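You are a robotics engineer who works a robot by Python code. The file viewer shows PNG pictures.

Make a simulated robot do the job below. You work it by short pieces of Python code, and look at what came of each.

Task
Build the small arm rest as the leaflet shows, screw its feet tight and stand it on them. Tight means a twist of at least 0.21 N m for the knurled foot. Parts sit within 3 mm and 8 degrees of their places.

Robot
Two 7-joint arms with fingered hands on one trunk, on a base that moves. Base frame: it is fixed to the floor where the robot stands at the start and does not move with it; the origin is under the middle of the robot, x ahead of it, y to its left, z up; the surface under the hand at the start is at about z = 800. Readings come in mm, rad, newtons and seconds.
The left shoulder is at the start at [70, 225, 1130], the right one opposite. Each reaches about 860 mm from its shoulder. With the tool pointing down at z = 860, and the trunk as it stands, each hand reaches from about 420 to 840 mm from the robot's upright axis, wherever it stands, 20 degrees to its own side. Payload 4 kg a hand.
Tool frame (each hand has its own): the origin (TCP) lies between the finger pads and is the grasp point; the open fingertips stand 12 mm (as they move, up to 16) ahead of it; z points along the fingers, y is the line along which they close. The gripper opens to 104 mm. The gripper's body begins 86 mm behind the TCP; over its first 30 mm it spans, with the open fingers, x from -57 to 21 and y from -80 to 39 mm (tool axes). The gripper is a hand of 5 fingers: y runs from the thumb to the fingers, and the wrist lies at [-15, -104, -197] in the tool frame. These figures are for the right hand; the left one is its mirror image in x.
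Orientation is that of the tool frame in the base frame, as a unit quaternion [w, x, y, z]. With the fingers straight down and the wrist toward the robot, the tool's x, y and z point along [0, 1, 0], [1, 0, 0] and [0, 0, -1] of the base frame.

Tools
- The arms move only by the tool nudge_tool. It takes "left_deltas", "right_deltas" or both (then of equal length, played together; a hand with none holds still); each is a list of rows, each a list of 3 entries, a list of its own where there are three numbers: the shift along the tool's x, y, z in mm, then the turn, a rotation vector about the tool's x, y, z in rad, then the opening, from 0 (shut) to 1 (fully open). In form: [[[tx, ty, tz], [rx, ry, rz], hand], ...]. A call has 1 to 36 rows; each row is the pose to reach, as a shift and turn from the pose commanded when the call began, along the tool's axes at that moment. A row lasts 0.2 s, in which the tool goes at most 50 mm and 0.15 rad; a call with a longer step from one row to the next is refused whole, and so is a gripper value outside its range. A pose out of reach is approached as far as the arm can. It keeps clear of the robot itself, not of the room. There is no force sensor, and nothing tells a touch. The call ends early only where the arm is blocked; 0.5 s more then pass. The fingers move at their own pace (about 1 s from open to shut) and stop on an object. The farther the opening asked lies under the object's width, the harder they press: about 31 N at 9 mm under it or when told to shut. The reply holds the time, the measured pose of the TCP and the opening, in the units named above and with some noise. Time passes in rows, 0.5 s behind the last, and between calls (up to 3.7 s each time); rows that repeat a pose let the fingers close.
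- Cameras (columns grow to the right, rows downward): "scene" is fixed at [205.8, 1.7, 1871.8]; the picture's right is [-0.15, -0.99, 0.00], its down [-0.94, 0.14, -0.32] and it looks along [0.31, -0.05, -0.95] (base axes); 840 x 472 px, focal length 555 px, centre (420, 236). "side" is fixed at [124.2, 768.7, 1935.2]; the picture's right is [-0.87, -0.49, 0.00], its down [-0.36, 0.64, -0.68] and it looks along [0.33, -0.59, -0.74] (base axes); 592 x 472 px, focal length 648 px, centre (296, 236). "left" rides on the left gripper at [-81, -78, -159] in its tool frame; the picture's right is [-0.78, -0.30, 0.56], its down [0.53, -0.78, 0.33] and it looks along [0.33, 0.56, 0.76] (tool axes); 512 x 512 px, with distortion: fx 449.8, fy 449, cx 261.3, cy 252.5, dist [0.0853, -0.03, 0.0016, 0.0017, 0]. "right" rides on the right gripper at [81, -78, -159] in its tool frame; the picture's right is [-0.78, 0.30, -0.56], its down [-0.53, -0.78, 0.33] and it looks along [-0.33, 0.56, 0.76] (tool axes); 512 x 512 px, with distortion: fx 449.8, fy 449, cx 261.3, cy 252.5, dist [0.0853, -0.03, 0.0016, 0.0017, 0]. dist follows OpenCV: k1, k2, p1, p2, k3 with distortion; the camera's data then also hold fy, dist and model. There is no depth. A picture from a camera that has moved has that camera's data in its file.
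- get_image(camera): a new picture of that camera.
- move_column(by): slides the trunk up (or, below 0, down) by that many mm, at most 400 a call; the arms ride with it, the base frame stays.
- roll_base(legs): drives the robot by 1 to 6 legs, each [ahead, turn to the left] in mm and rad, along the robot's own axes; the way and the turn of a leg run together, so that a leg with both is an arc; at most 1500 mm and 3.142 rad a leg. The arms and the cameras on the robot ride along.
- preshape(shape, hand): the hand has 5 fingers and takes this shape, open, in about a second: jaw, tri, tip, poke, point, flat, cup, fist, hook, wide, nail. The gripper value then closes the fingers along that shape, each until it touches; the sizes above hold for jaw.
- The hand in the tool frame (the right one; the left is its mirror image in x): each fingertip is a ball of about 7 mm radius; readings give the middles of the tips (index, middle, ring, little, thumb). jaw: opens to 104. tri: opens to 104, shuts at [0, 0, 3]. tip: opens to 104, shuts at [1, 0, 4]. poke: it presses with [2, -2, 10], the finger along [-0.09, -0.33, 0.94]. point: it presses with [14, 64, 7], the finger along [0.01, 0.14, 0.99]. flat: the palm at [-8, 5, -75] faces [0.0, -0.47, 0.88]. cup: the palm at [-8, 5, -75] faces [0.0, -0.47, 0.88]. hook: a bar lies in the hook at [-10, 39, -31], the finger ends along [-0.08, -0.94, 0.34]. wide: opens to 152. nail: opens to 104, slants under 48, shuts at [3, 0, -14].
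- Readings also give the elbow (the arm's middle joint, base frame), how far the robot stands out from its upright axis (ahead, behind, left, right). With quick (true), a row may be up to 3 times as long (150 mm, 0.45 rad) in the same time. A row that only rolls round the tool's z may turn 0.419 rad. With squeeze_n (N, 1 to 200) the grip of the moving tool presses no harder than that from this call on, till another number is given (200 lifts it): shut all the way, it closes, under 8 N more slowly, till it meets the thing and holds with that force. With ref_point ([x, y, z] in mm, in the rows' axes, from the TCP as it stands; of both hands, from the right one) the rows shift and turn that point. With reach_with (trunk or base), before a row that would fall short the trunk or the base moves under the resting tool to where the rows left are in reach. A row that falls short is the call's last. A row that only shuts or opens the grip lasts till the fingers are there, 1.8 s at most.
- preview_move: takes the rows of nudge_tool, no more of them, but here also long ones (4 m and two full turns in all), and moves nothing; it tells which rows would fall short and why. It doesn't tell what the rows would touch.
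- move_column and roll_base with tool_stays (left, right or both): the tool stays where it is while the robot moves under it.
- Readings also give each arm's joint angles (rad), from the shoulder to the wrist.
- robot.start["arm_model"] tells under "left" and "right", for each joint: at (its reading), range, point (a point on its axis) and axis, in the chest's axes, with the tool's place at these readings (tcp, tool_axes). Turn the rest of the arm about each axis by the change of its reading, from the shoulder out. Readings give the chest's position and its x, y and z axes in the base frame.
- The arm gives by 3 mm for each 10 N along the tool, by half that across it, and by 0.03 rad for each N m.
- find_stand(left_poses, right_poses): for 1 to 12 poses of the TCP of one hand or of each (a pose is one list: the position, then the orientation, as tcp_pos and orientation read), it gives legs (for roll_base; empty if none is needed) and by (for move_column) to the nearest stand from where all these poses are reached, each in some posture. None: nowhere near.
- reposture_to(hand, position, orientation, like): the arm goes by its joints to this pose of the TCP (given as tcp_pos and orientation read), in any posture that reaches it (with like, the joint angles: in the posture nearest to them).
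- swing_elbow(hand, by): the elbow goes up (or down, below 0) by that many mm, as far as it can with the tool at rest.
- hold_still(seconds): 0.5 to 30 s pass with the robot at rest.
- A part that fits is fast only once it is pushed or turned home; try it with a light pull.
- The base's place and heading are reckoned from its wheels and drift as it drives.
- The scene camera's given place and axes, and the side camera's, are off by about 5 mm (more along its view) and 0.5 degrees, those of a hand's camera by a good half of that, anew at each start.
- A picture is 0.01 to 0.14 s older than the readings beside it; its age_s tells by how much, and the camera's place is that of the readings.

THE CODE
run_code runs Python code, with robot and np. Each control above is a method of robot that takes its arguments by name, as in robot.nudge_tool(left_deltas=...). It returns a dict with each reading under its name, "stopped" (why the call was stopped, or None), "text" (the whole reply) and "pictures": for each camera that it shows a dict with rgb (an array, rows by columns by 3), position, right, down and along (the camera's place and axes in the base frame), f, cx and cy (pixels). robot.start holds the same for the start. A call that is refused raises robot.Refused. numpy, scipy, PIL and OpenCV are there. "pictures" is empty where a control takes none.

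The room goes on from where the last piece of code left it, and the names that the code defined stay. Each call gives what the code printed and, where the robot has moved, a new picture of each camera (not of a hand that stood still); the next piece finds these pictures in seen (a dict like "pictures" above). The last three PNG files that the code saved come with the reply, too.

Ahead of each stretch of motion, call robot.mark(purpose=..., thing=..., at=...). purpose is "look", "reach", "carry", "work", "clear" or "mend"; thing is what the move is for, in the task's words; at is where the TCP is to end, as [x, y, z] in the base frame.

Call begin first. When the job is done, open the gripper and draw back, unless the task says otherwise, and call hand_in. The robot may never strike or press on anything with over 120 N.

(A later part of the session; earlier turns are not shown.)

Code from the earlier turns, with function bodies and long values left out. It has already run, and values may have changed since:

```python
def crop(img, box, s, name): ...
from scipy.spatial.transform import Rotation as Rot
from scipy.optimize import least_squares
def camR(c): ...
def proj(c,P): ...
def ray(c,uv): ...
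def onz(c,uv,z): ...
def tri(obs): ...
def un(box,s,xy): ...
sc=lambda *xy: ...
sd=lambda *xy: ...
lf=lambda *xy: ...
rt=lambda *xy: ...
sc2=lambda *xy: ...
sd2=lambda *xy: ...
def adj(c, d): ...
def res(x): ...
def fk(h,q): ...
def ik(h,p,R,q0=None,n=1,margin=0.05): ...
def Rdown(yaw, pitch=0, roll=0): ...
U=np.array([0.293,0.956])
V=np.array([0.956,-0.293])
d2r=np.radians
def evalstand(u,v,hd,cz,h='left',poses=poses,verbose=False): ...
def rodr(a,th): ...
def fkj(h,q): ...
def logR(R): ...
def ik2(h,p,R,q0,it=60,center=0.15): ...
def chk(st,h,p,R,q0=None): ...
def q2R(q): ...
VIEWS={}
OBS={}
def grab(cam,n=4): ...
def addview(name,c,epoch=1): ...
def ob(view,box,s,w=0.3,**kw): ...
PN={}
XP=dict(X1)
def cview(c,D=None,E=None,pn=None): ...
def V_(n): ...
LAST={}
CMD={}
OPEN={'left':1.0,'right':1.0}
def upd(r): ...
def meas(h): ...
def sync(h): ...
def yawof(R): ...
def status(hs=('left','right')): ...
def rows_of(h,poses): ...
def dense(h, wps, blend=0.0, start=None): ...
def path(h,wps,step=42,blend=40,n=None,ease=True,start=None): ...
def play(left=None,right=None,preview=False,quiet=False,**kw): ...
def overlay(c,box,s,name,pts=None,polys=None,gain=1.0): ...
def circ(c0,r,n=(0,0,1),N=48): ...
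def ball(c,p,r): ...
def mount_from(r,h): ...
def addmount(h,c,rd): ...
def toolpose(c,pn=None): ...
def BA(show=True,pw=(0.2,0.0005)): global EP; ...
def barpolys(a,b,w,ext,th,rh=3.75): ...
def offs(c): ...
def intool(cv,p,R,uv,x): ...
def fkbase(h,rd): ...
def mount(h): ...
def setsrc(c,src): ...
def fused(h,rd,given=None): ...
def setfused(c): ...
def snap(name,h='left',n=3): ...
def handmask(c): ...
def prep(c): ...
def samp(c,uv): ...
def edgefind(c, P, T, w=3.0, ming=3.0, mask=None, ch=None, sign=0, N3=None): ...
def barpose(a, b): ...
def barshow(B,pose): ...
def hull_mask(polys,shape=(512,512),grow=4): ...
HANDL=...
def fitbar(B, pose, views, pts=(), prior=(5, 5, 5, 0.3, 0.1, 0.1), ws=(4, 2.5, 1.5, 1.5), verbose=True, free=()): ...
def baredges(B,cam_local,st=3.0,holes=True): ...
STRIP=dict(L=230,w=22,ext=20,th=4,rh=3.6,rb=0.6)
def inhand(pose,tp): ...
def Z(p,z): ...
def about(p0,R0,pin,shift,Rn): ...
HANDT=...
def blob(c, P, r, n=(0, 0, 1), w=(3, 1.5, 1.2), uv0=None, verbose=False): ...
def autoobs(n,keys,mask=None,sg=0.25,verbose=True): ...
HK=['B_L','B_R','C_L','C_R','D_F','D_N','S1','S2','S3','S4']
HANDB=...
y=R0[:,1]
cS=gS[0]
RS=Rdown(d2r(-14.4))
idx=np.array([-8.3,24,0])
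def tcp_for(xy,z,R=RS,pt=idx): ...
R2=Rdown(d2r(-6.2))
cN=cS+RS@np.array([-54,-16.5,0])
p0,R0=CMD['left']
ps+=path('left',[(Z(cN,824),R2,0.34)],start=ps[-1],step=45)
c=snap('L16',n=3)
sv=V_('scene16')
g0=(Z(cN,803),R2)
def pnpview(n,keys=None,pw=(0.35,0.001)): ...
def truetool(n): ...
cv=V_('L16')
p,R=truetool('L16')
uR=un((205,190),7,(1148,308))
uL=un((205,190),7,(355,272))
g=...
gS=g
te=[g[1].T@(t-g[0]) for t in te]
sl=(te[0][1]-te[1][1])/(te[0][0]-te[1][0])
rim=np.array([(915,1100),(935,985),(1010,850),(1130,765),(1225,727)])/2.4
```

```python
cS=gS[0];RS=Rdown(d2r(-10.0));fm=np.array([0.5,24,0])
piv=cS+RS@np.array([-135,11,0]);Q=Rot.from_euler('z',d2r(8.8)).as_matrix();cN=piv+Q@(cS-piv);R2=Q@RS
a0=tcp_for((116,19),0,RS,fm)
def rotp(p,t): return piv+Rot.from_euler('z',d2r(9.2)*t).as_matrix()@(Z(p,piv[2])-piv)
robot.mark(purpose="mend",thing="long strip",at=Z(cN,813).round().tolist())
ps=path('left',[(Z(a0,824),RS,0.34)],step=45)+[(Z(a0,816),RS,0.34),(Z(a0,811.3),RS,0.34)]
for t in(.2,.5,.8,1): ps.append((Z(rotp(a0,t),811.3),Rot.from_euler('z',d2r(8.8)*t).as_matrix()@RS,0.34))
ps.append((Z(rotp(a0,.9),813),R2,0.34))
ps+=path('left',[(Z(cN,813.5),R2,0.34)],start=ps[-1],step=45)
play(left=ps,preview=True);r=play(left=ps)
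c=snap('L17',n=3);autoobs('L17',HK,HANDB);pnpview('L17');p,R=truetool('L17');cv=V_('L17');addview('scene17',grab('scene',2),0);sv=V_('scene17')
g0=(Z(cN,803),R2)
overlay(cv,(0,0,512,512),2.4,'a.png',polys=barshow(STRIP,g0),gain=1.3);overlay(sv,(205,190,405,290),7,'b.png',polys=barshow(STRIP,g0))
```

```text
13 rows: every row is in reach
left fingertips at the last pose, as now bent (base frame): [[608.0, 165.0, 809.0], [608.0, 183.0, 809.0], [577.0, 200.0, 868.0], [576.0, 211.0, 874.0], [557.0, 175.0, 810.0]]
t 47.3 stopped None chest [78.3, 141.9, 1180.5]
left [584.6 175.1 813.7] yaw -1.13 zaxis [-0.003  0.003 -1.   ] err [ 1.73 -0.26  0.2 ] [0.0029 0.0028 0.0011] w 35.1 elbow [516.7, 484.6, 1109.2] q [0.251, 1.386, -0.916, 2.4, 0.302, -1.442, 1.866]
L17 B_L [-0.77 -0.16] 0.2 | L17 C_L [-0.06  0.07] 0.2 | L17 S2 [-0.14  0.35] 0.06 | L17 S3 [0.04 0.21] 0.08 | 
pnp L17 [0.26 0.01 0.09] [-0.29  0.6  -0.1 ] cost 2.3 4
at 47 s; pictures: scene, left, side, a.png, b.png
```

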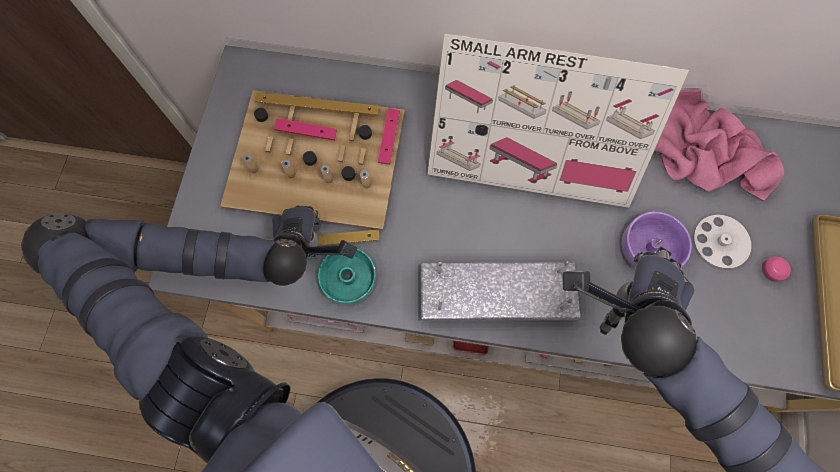

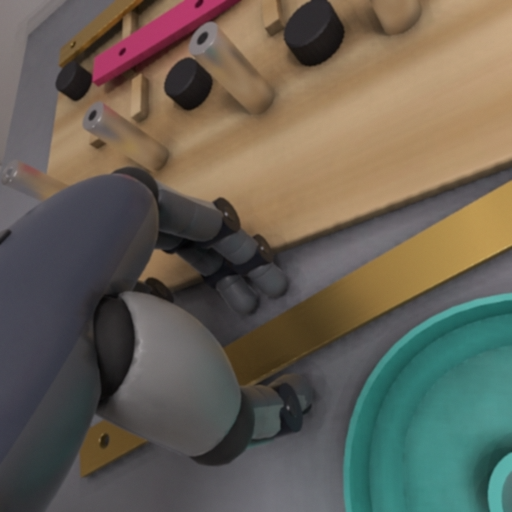

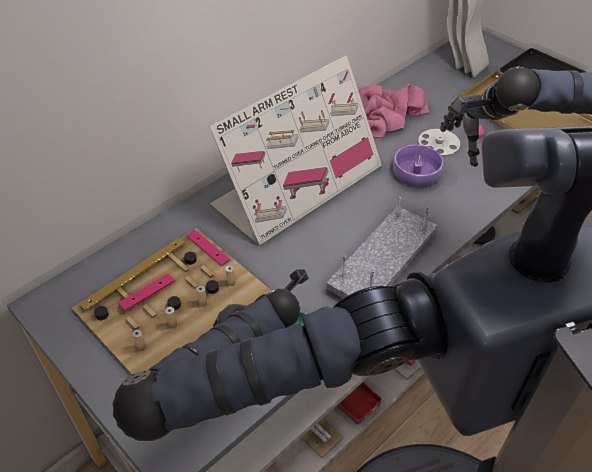

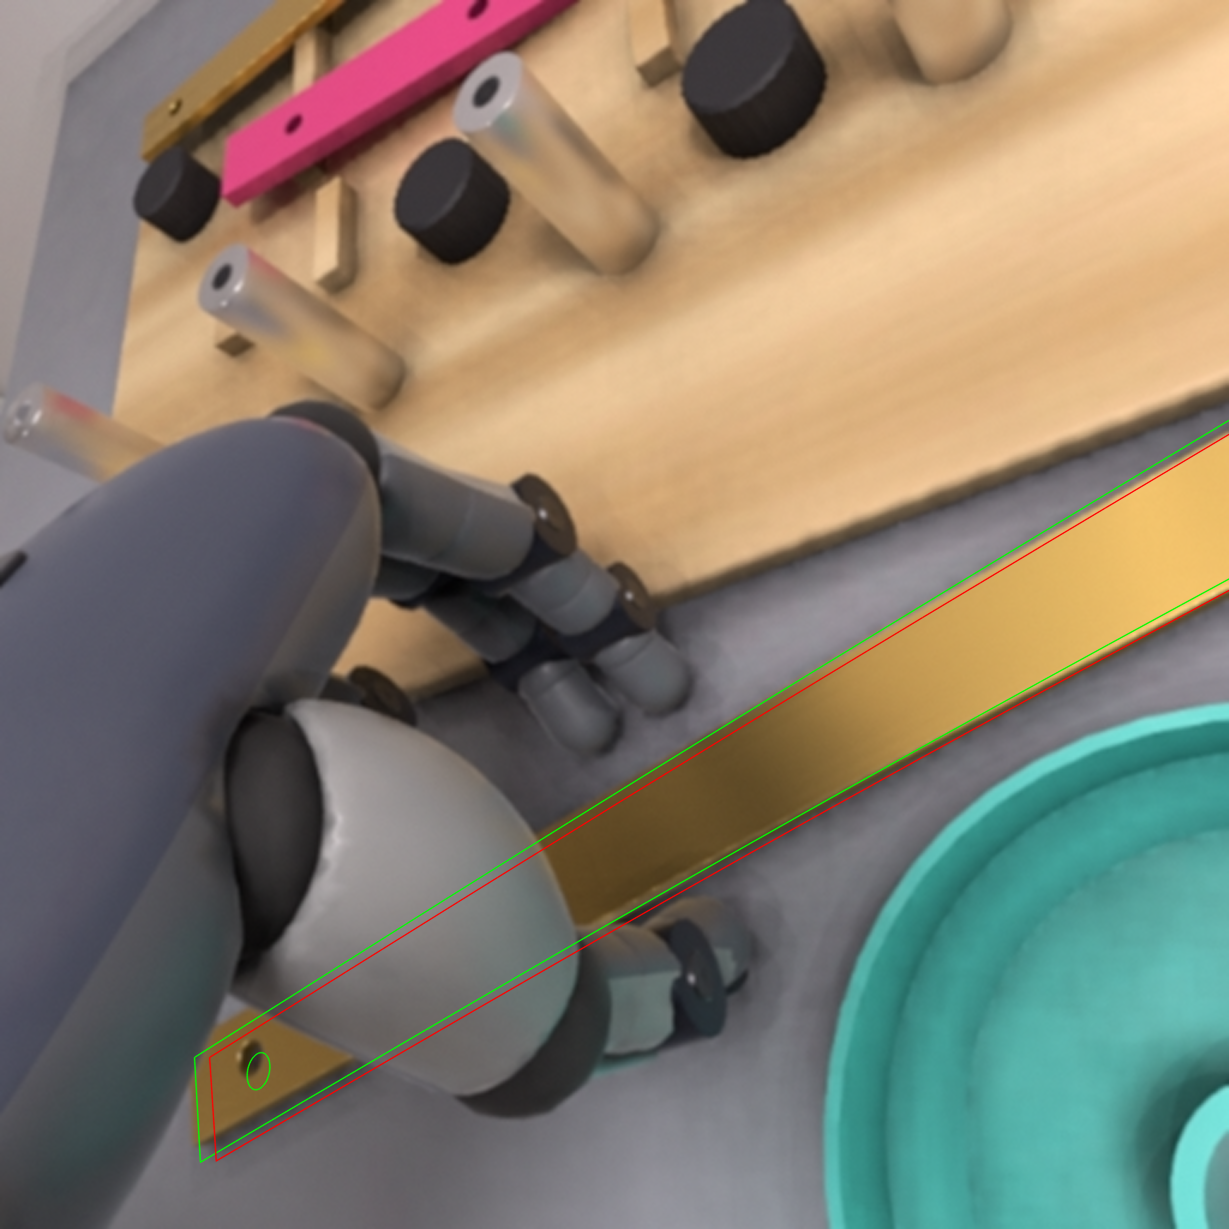

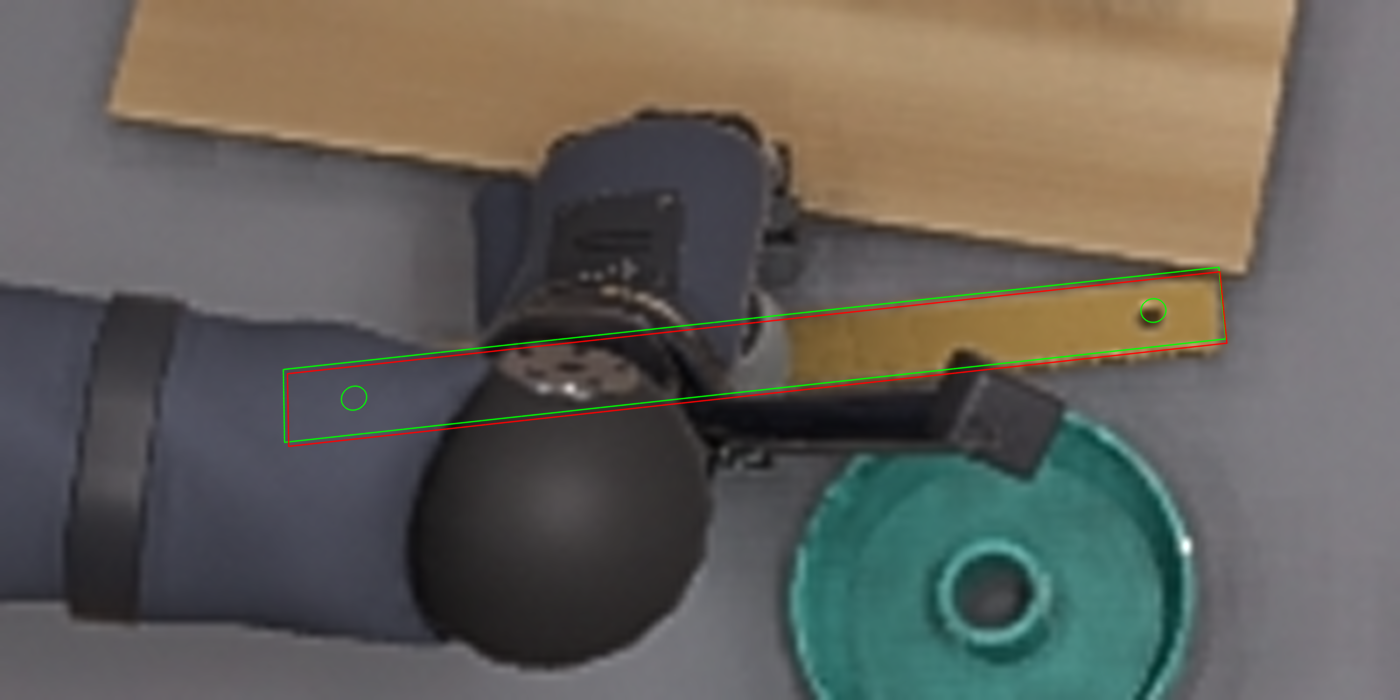

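```python
HANDT2=hull_mask([[(0,225),(60,185),(125,165),(235,195),(292,270),(290,298),(250,318),(225,335),(245,380),(300,370),(318,400),(305,440),(250,450),(215,470),(175,458),(95,415),(45,512),(0,512)]])
uR=un((205,190),7,(1151,313));uL=np.array([250,1057])/2.4
g=barpose(onz(sv,uR,803),onz(cv,uL,803))
g=fitbar(STRIP,g,[(cv,HANDT2,('hole-','end-'),0.4)],[(sv,(-115,0,0),uR,0.5),(cv,(115,0,0),uL,0.7)],prior=(5,5,.01,1e-4,1e-4,.1),ws=(5,3,2,1.5));gS=g
t,Qh=inhand(g,(p,R))
p0,R0=CMD['left'];Rn=R0@Rot.from_euler('z',logR(Qh)[2]).as_matrix();pg=Z(p0+R0@np.array([t[0]-0.3,t[1]+0.5,0]),809.8)
robot.mark(purpose="reach",thing="long strip",at=pg.round().tolist())
r=play(left=[(Z(pg,812),Rn,0.34),(pg,Rn,0.34),(pg,Rn,0.0),(pg,Rn,0.0)],squeeze_n=14);print(LAST['left_fingertips'])
c=snap('L18',n=2);autoobs('L18',HK,HANDB,verbose=False);pnpview('L18');p,R=truetool('L18');cv=V_('L18')
g=fitbar(STRIP,g,[(cv,HANDT2,('hole-','end-'),0.4)],prior=(2,5,.01,1e-4,1e-4,.1),ws=(8,5,3,2,1.5));IH18=inhand(g,(p,R))
overlay(cv,(30,150,512,512),2.8,'a.png',polys=barshow(STRIP,g),gain=1.3)
```

```text
left side-1 33 outward px median -0.12 sd 0.31
    left side+1 5 outward px median -1.32 sd 0.19
    left end+1 5 outward px median -0.07 sd 0.11
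    left hole+1 20 outward px median 0.12 sd 0.27
    pt scene (-115, 0, 0) [0.73 0.24]
    pt left (115, 0, 0) [-0.1  -0.52]
    sd [0.09 0.05 0.01] [0.01 0.01 0.04]
in hand [ 2.12  1.53 11.56] deg [-0.18 -0.08  0.91]
t 48.8 stopped None chest [79.1, 142.4, 1180.1]
left [585.3 176.2 811.4] yaw -2.27 zaxis [ 0.  0. -1.] err [ 0.37 -0.94  1.6 ] [ 0.      0.     -0.0028] w 17.8 elbow [513.2, 488.5, 1113.4] q [0.243, 1.4, -0.92, 2.391, 0.291, -1.405, 1.862]
[[-9.1, 12.8, 3.8], [8.8, 14.5, 3.3], [25.2, -7.3, -54.8], [35.9, -7.3, -61.1], [0.2, -17.9, 2.6]]
pnp L18 [-0.06  0.65 -0.05] [0.12 0.38 0.07] cost 3.3 4
    left side-1 21 outward px median -0.12 sd 0.22
    left side+1 41 outward px median -0.20 sd 0.70
    left end+1 6 outward px median 0.06 sd 0.14
    left hole+1 11 outward px median 0.08 sd 1.37
    sd [0.12 0.04 0.01] [0.01 0.01 0.03]
in hand [ 0.07 -1.08  9.26] deg [-0.03  0.12  0.56]
at 49 s; pictures: scene, left, side, a.png
```

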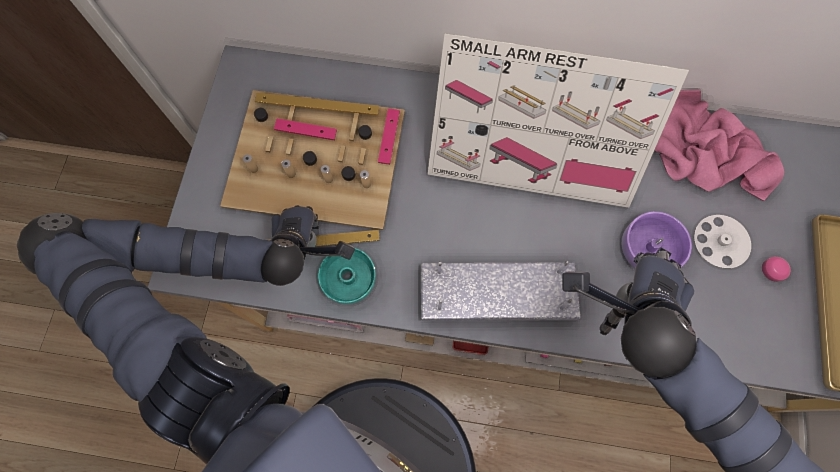

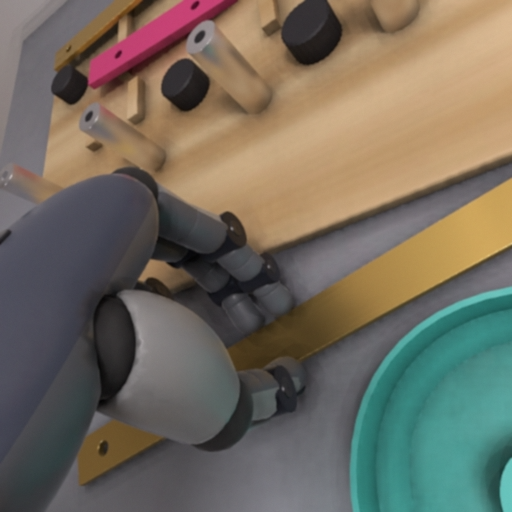

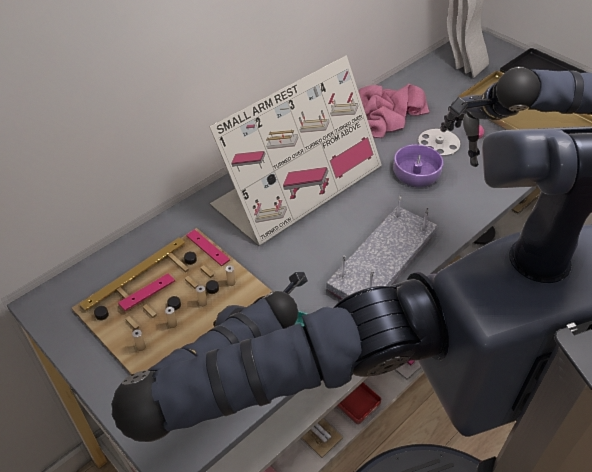

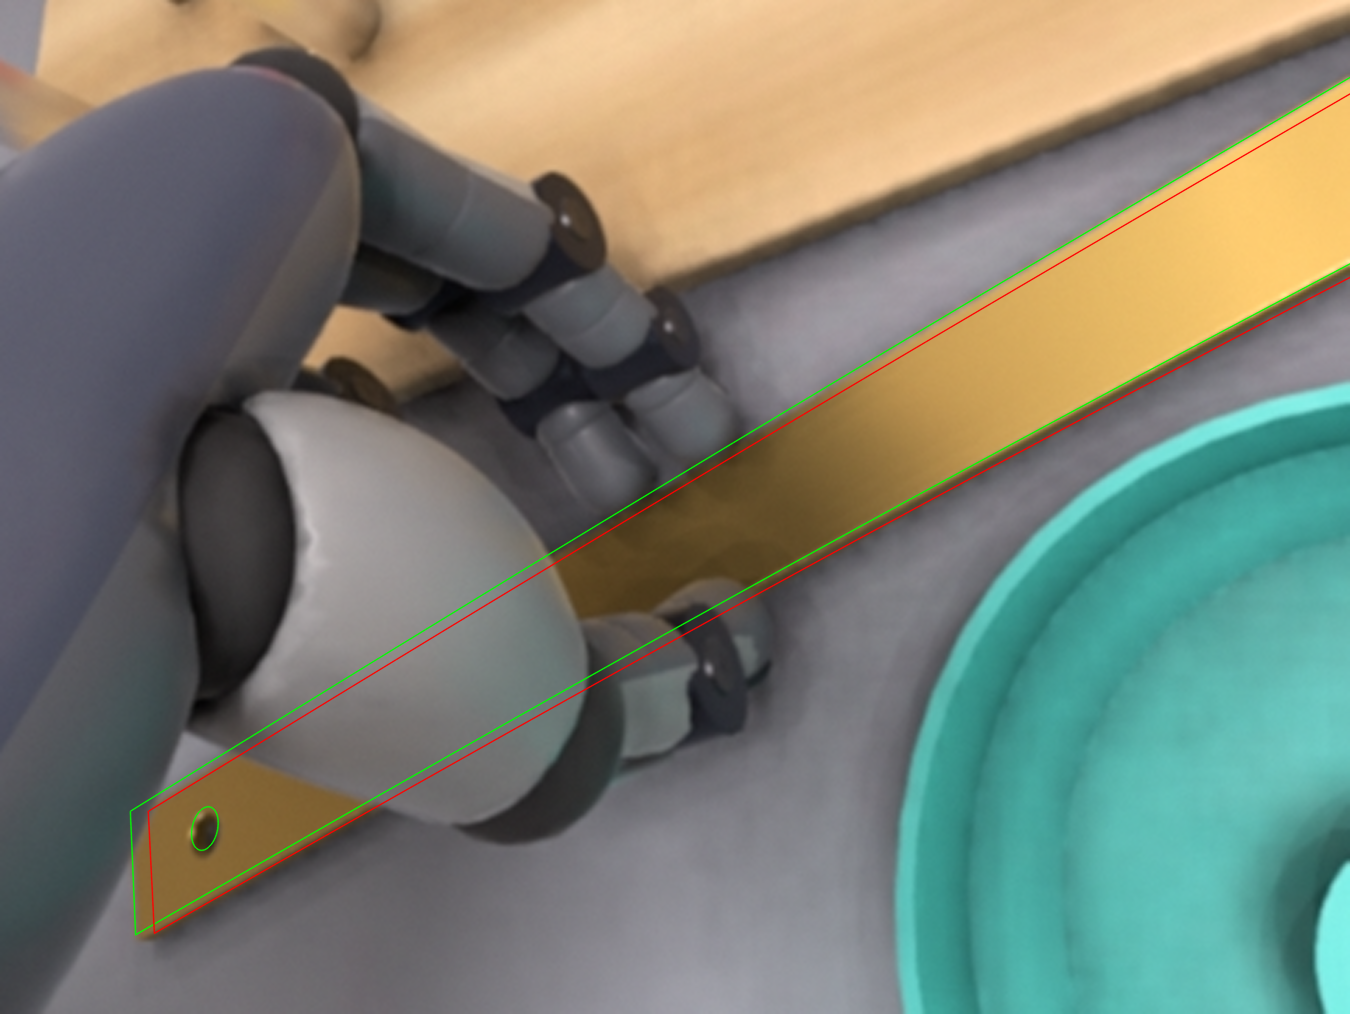

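```python
p0,R0=CMD['left'];sh=np.r_[15*U+6*V,0]
ps=[(Z(p0,814),R0,0),(Z(p0,821),R0,0),(Z(p0,825),R0,0)]
for t in(.4,.8,1): ps.append((Z(p0+sh*t,825),Rot.from_euler('z',d2r(15)*t).as_matrix()@R0,0))
robot.mark(purpose="mend",thing="long strip",at=Z(p0+sh,820).round().tolist())
r=play(left=ps);print(LAST['left_fingertips'])
c=snap('L19',n=2);autoobs('L19',HK,HANDB,verbose=False);pnpview('L19');p,R=truetool('L19');cv=V_('L19')
g=(p+R@IH18[0],R@IH18[1])
overlay(cv,(30,150,512,512),2.8,'a.png',polys=barshow(STRIP,g),gain=1.3)
```

```text
t 50.5 stopped None chest [80.8, 141.3, 1179.1]
left [595.1 189.2 825.4] yaw 12.59 zaxis [ 0.    -0.003 -1.   ] err [ 0.03 -0.53  0.4 ] [-0.0028 -0.0003 -0.0053] w 0.0 elbow [517.6, 483.1, 1103.0] q [0.276, 1.361, -0.862, 2.384, 0.401, -1.6, 2.002]
[[-8.3, 3.5, 4.1], [9.1, 3.2, 3.4], [24.9, -6.7, -57.4], [35.9, -7.6, -63.0], [-0.2, -4.3, 3.0]]
pnp L19 [-0.47  1.24 -0.25] [0.86 0.54 0.27] cost 4.7 3
at 51 s; pictures: scene, left, side, a.png
```

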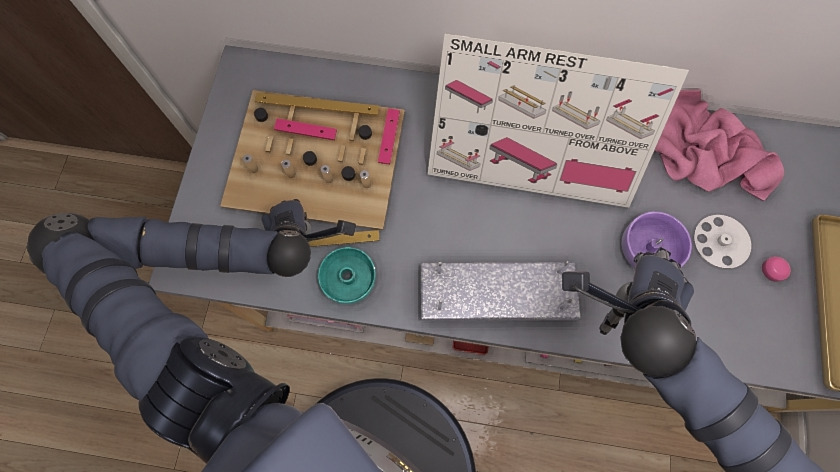

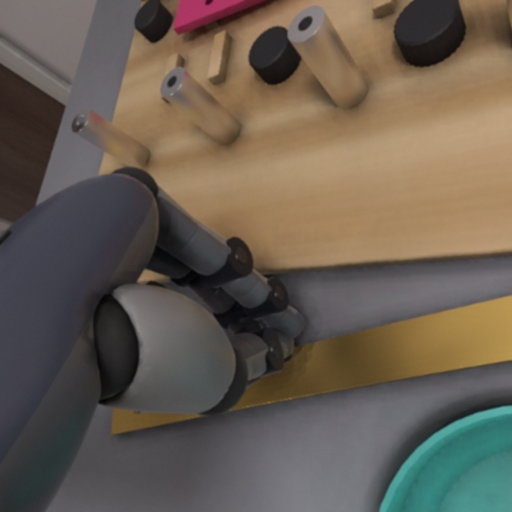

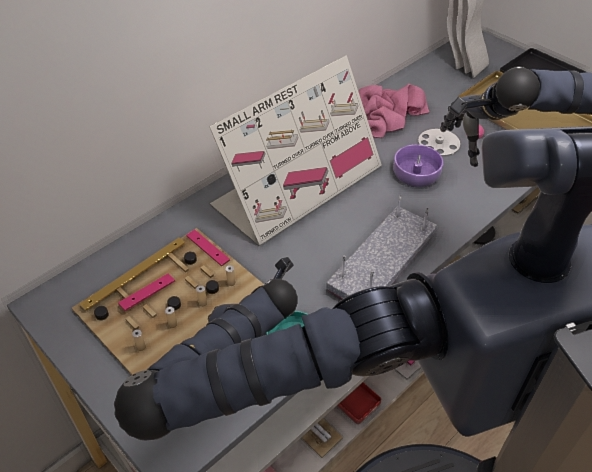

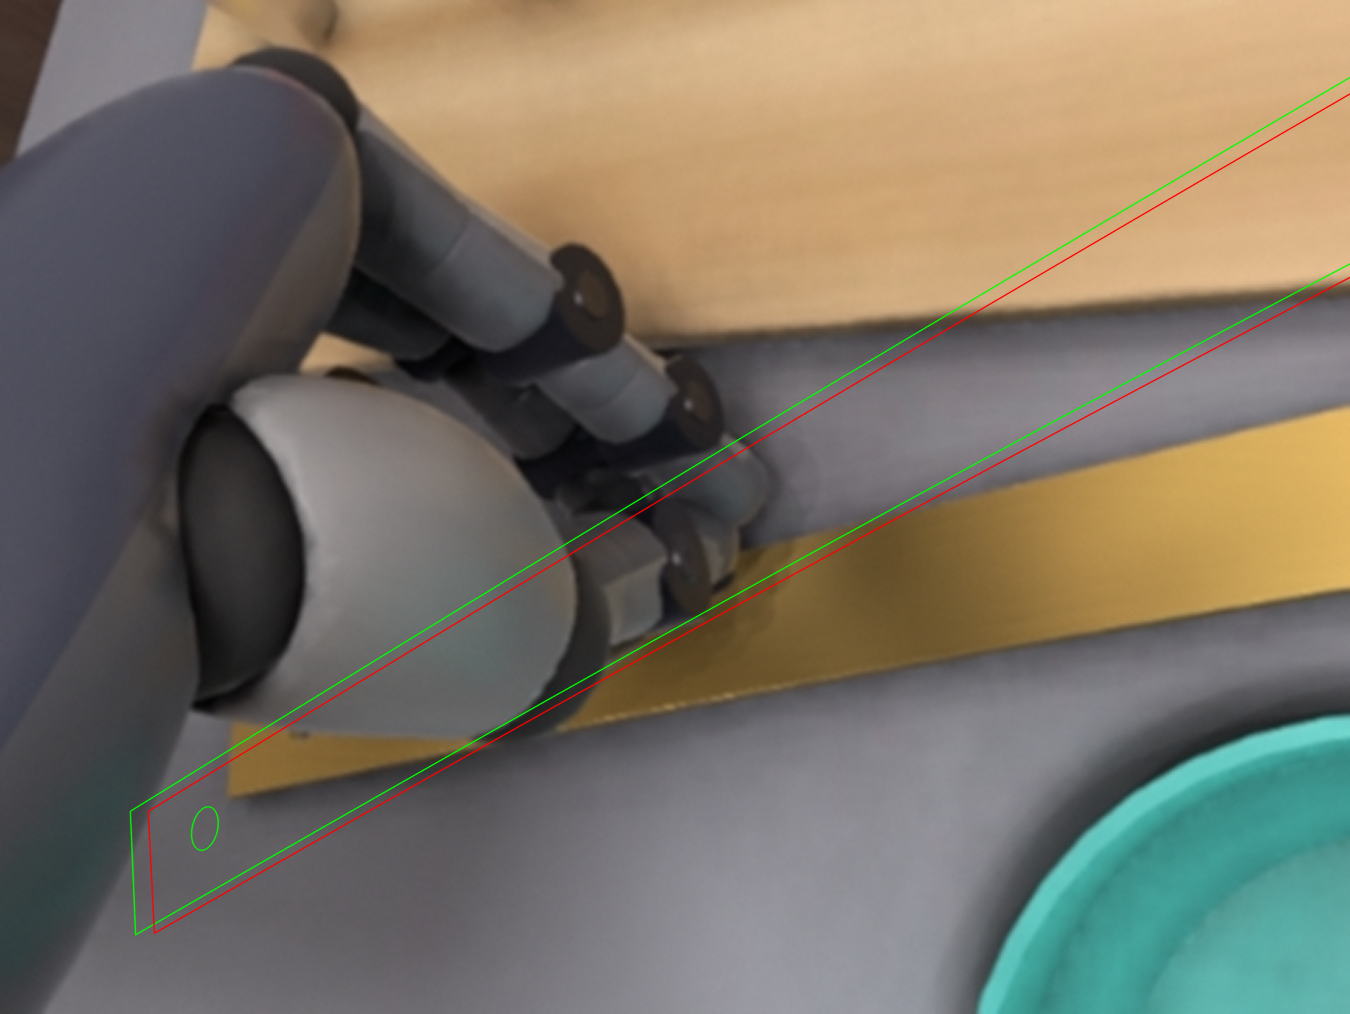

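```python
def stripflat(n,guess,z,mask,scene_pts=(),skip=('hole-','end-'),ws=(8,5,3,2,1.5)):
    cv=V_(n);g=(Z(guess[0],z),Rdown(d2r(yawof(guess[1]))))
    g=fitbar(STRIP,g,[(cv,mask,skip,0.4)],scene_pts,prior=(3,5,.01,1e-4,1e-4,.1),ws=ws);print('strip',g[0],'yaw %.2f'%yawof(g[1]),'uv %.1f %.1f'%(g[0][:2]@U,g[0][:2]@V));return g
HANDC=hull_mask([[(0,225),(60,185),(125,165),(250,240),(308,310),(300,365),(235,412),(100,408),(45,512),(0,512)]])
p18,R18=truetool('L18');gS=stripflat('L19',(p18+R18@IH18[0],R18@IH18[1]),803.5,HANDC,skip=('hole','end-'))
RS=Rdown(d2r(yawof(gS[1])+0.2));nm=np.array([-2.6,-1.2,0]);a0=gS[0]+RS@(np.array([42,0,0])-nm)
robot.mark(purpose="mend",thing="long strip",at=Z(a0,793).round().tolist())
r=upd(robot.preshape(shape='nail',hand='left'));OPEN['left']=1.0
p0,R0=CMD['left']
ps=path('left',[(Z(a0,826),RS,0.31)],step=30)+[(Z(a0,822),RS,0.31),(Z(a0,812),RS,0.31),(Z(a0,800),RS,0.31)]
r=play(left=ps);print(LAST['left_fingertips'])
c=snap('L20',n=2);autoobs('L20',HK,HANDB,verbose=False);pnpview('L20');p,R=truetool('L20');cv=V_('L20')
gS=stripflat('L20',gS,803.5,HANDL,skip=('hole','end'),ws=(5,3,2,1.5));inhand(gS,(p,R))
overlay(cv,(30,150,512,512),2.8,'a.png',polys=barshow(STRIP,gS),gain=1.3)
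```

```text
left side-1 55 outward px median -0.03 sd 0.17
    left side+1 11 outward px median -1.28 sd 0.20
    left end+1 6 outward px median -0.00 sd 0.23
    sd [0.16 0.03 0.01] [0.01 0.01 0.03]
strip [583.35 176.45 803.5 ] yaw -2.39 uv 339.6 506.0
t 53.3 stopped None chest [80.9, 141.3, 1179.1]
left [586.1 219.6 799. ] yaw -2.35 zaxis [-0.001 -0.001 -1.   ] err [-0.15 -1.37 -1.  ] [-0.0014  0.0014 -0.0028] w 34.9 elbow [511.2, 502.4, 1159.6] q [0.134, 1.555, -0.96, 2.386, 0.208, -1.234, 1.986]
[[-1.9, 22.4, -14.0], [9.0, -3.0, -46.7], [25.1, -6.8, -54.5], [36.8, -7.6, -61.0], [-2.5, -24.8, -14.6]]
pnp L20 [0.04 0.78 0.36] [ 0.66 -0.65  0.5 ] cost 2.6 2
    left side-1 29 outward px median 0.07 sd 0.13
    left side+1 35 outward px median 0.08 sd 0.09
    sd [3.   0.03 0.01] [0.01 0.01 0.05]
strip [582.81 176.47 803.5 ] yaw -2.39 uv 339.5 505.5
in hand [-44.57  -2.46  -4.4 ] deg [-0.   -0.03  0.08]
at 53 s; pictures: scene, left, side, a.png
```

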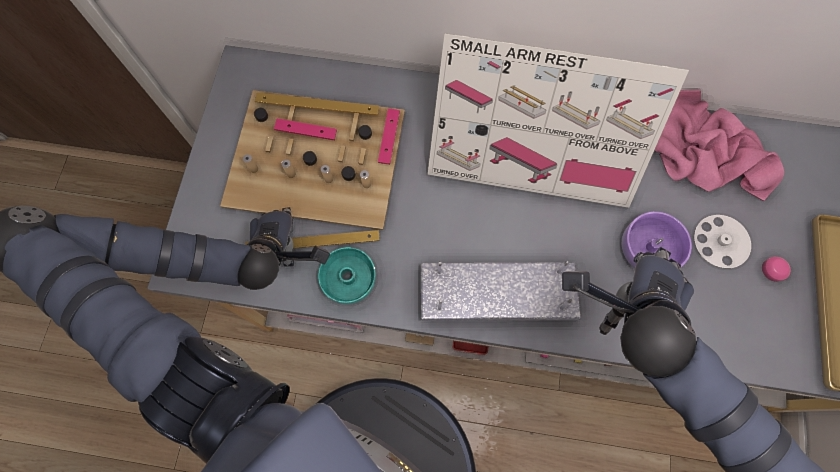

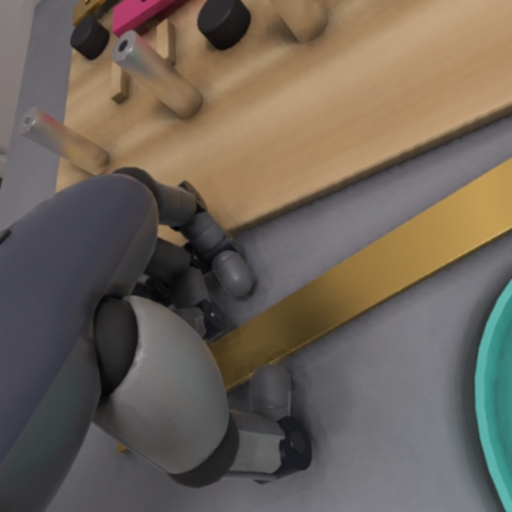

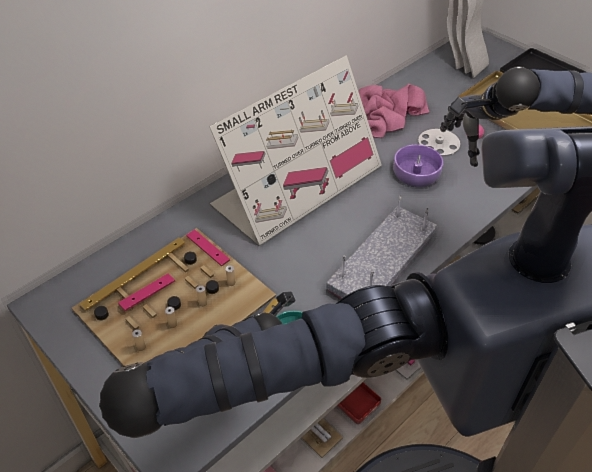

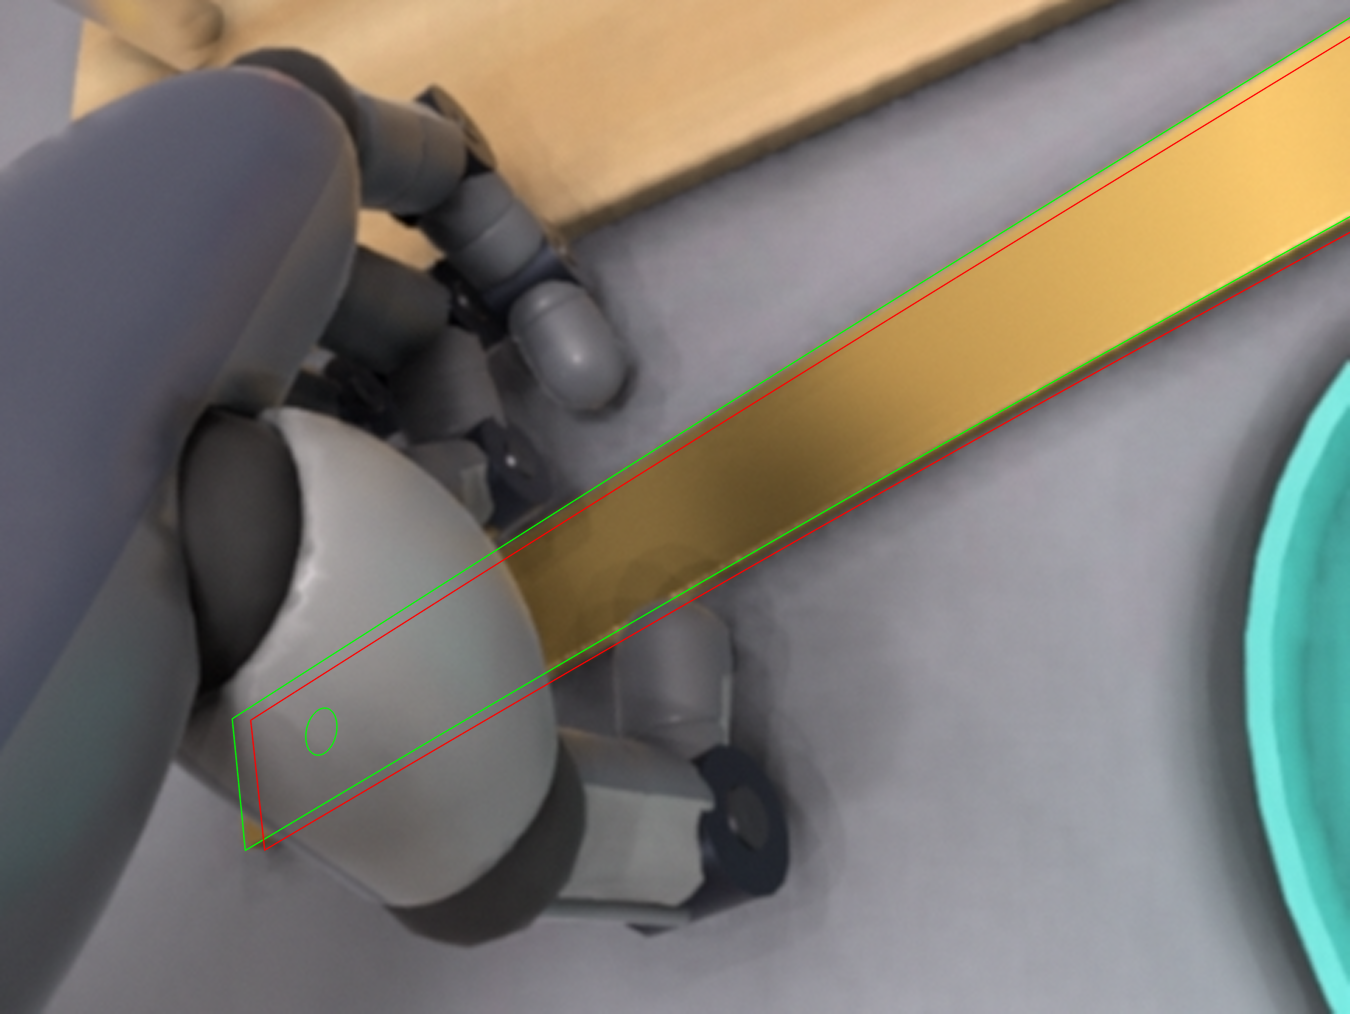

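```python
p0,R0=CMD['left'];p0=p0+R0@np.array([0,-1,0]);sh=np.r_[55*U-30*V,0];Rn=Rot.from_euler('z',d2r(4.5)).as_matrix()@R0
r=play(left=[(Z(p0,795),R0,0.31),(Z(p0,792.3),R0,0.31),(Z(p0,792.3),R0,0.0),(Z(p0,792.3),R0,0.0),(Z(p0,792.3),R0,0.0)],squeeze_n=5)
print(LAST['left_fingertips'])
e=p0+sh;b=e+Rn@np.array([-48,0,0])
ps=[(Z(p0,797),R0,0)]+[(Z(p0+sh*t,798),Rot.from_euler('z',d2r(4.5)*t).as_matrix()@R0,0) for t in(.2,.5,.8,1)]+[(Z(e,794.3),Rn,0),(Z(e,794.3),Rn,0.34),(Z((e+b)/2,796),Rn,0.34),(Z(b,796),Rn,0.34)]
r=play(left=ps,squeeze_n=8)
c=snap('L21',n=2);autoobs('L21',HK,HANDB,verbose=False);pnpview('L21');p,R=truetool('L21');cv=V_('L21');addview('scene21',grab('scene',2),0);sv=V_('scene21')
g0=(Z(p+R@np.array([3.5,-1.5,0]),803.8),R)
overlay(cv,(30,150,512,512),2.8,'a.png',polys=barshow(STRIP,g0),gain=1.3);overlay(sv,(185,190,385,290),7,'b.png',polys=barshow(STRIP,g0))
```

```text
t 55.1 stopped None chest [80.6, 141.1, 1179.1]
left [585.1 220.7 793.2] yaw -2.35 zaxis [ 0.001 -0.001 -1.   ] err [-0.15 -0.31  0.9 ] [-0.0014 -0.0014 -0.0028] w 17.5 elbow [510.3, 500.0, 1152.1] q [0.126, 1.541, -0.967, 2.374, 0.188, -1.234, 1.991]
[[-3.4, 15.0, -14.1], [9.3, -3.6, -47.3], [25.1, -6.8, -54.5], [35.8, -8.5, -61.9], [-3.3, -18.1, -14.6]]
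t 58.1 stopped None chest [81.1, 141.1, 1179.1]
left [575.6 233.3 796.7] yaw 2.27 zaxis [ 0.004 -0.001 -1.   ] err [ 0.98 -1.12  0.7 ] [-0.0013 -0.0043 -0.0007] w 35.5 elbow [508.6, 503.3, 1160.9] q [0.106, 1.566, -0.983, 2.414, 0.183, -1.288, 2.086]
Traceback (most recent call last):
  File "code50", line 8, in <module>
    c=snap('L21',n=2);autoobs('L21',HK,HANDB,verbose=False);pnpview('L21');p,R=truetool('L21');cv=V_('L21');addview('scene21',grab('scene',2),0);sv=V_('scene21')
                                                            ~~~~~~~^^^^^^^
  File "code45", line 7, in pnpview
    s=least_squares(f,np.zeros(6),x_scale=[1,1,1,.003,.003,.003],loss='soft_l1');PN[n]=s.x;print('pnp',n,s.x[:3],1000*s.x[3:],'cost %.1f'%s.cost,len(ks))
  File "code45", line 6, in <lambda>
    f=lambda x:np.r_[((proj(cview(VIEWS[n],pn=x),X)-uv)/w[:,None]).ravel(),x[:3]/pw[0],x[3:]/pw[1]]
                       ~~~~^^^^^^^^^^^^^^^^^^^^^^^^
  File "code4", line 8, in proj
    q=(P-np.asarray(c['position']))@camR(c).T
       ~^~~~~~~~~~~~~~~~~~~~~~~~~~
ValueError: operands could not be broadcast together with shapes (1,0) (3,)
at 58 s; pictures: scene, left, side
```

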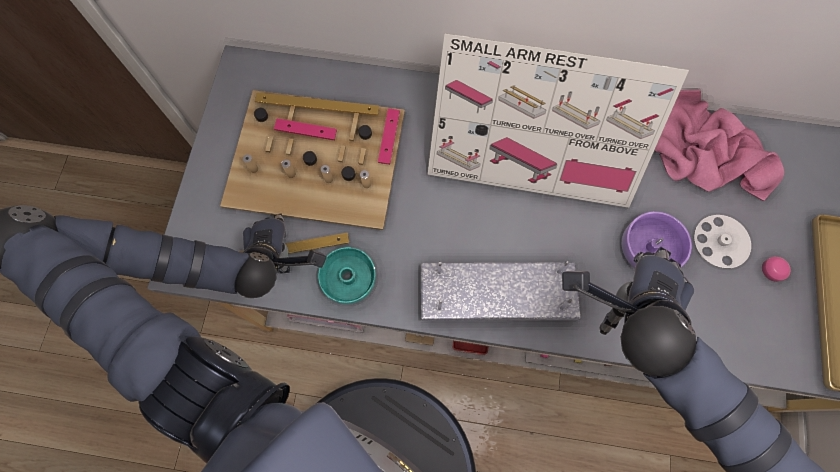

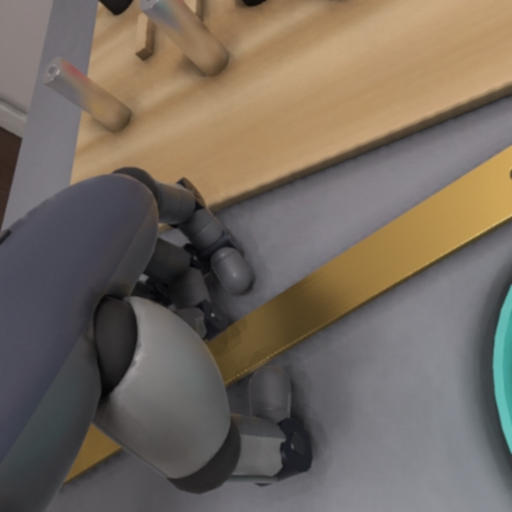

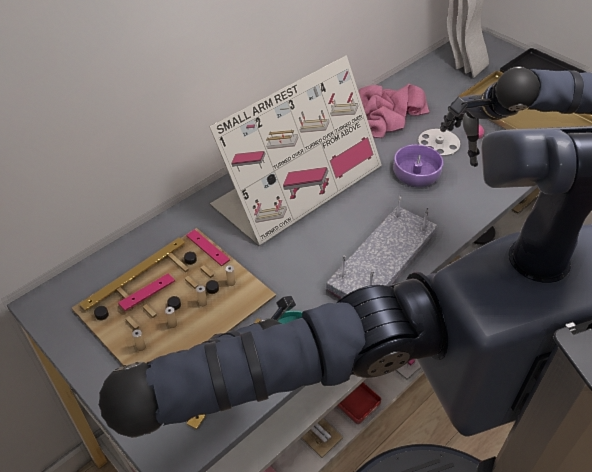

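```python
_pnp=pnpview
def pnpview(n,**kw):
    if OBS[n]: _pnp(n,**kw)
p,R=truetool('L21');cv=V_('L21');addview('scene21',grab('scene',2),0);sv=V_('scene21')
g0=(Z(p+R@np.array([3.5,-1.5,0]),803.8),R)
uR,q=blob(sv,g0[0]-115*g0[1][:,0],3.6,uv0=(338.5,238.7),w=(1.5,1));print(uR,q)
gS=stripflat('L21',g0,803.8,HANDL,[(sv,(-115,0,0),uR,0.3)],skip=('hole','end'));inhand(gS,(p,R))
overlay(cv,(30,120,512,512),2.6,'a.png',polys=barshow(STRIP,gS),gain=1.3);overlay(sv,(185,190,385,290),7,'b.png',polys=barshow(STRIP,gS))
print('edge',[(onz(cv,uv,808.3)[:2]@U,onz(cv,uv,808.3)[:2]@V) for uv in((250,192),(500,90))])
```

```text
[338.54 239.47] 0.10566657288957933
    left side-1 37 outward px median -0.04 sd 0.52
    left side+1 34 outward px median -0.21 sd 0.82
    pt scene (-115, 0, 0) [-0.    0.61]
    sd [0.6  0.05 0.01] [0.01 0.01 0.03]
strip [574.74 238.64 803.8 ] yaw 2.23 uv 396.5 479.5
in hand [ 4.92 -0.63 -7.36] deg [ 0.04  0.04 -0.03]
edge [(np.float64(391.7646369745313), np.float64(547.0980989769058)), (np.float64(287.4519440313558), np.float64(548.7239757065821))]
at 58 s; pictures: a.png, b.png
```

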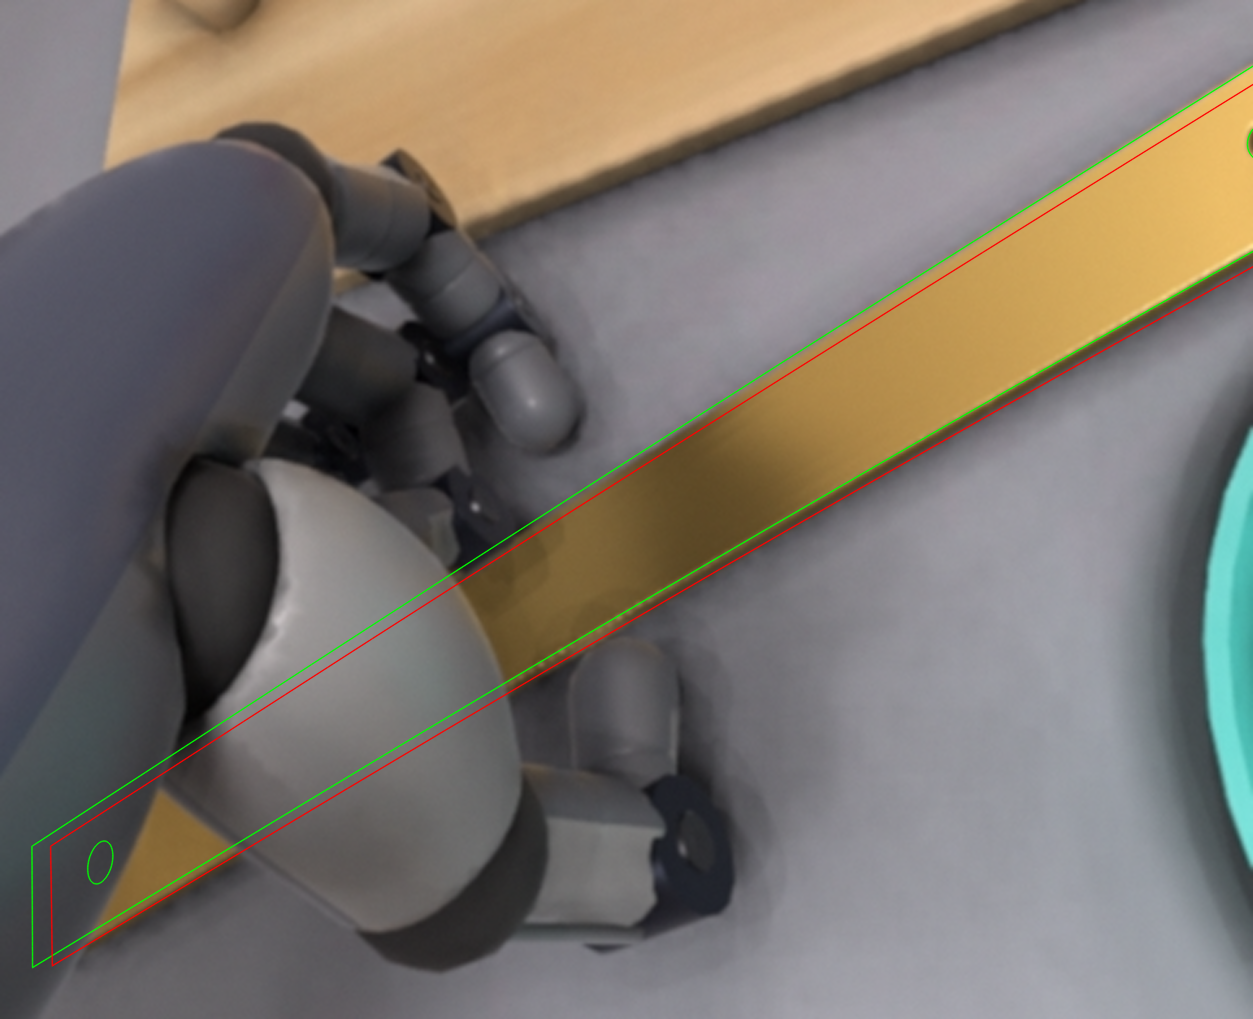

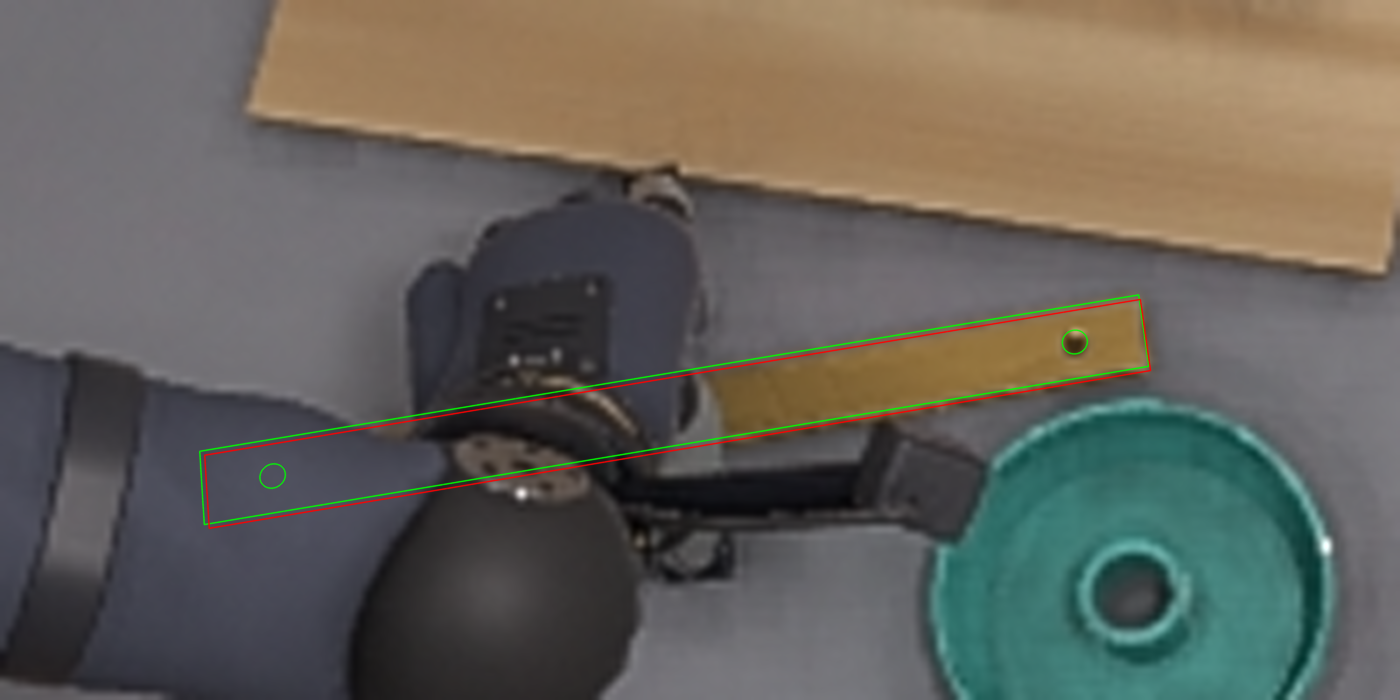

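```python
p0,R0=CMD['left'];piv=gS[0]+135*gS[1][:,0]
r=play(left=[(Z(p0,792.3),R0,0.34),(Z(p0,792.3),R0,0.0),(Z(p0,792.3),R0,0.0),(Z(p0,792.3),R0,0.0)],squeeze_n=5)
def swing(t,z):
    Q=Rot.from_euler('z',d2r(12.8)*t).as_matrix();return (Z(piv+Q@(p0-piv),z),Q@R0)
ps=[(Z(p0,798),R0,0),(Z(p0,804.5),R0,0)]+[(*swing(t,805),0) for t in(.3,.7,1)]+[(*swing(1,801),0),(*swing(1,801),0.33),(*swing(1,815),0.38),(*swing(1,832),0.4)]
robot.mark(purpose="mend",thing="long strip",at=swing(1,801)[0].round().tolist())
r=play(left=ps,squeeze_n=8)
c=snap('L22',n=2);autoobs('L22',HK,HANDB,verbose=False);pnpview('L22');p,R=truetool('L22');cv=V_('L22');addview('scene22',grab('scene',2),0);sv=V_('scene22')
Q=Rot.from_euler('z',d2r(12.8)).as_matrix();g0=(Z(piv+Q@(gS[0]-piv),809.3),Q@gS[1])
overlay(cv,(0,0,512,512),2.4,'a.png',polys=barshow(STRIP,g0),gain=1.3);overlay(sv,(185,190,385,290),7,'b.png',polys=barshow(STRIP,g0))
```

```text
t 60.0 stopped None chest [80.4, 141.2, 1179.1]
left [574.5 233.2 792.3] yaw 2.27 zaxis [ 0.004 -0.004 -1.   ] err [-0.12 -1.22  0.  ] [-0.0042 -0.0043 -0.0007] w 16.8 elbow [507.1, 504.1, 1161.1] q [0.101, 1.559, -0.986, 2.407, 0.173, -1.285, 2.089]
t 63.1 stopped None chest [80.7, 141.2, 1179.1]
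left [605.5 239.9 831.6] yaw 14.95 zaxis [-0.002 -0.003 -1.   ] err [ 0.19  0.88 -0.4 ] [-0.0032  0.0024 -0.0027] w 41.9 elbow [509.2, 503.6, 1172.5] q [0.202, 1.585, -0.874, 2.398, 0.442, -1.412, 2.114]
pnp L22 [-0.27  0.06 -0.25] [0.18 0.54 0.1 ] cost 1.0 2
at 63 s; pictures: scene, left, side, a.png, b.png
```

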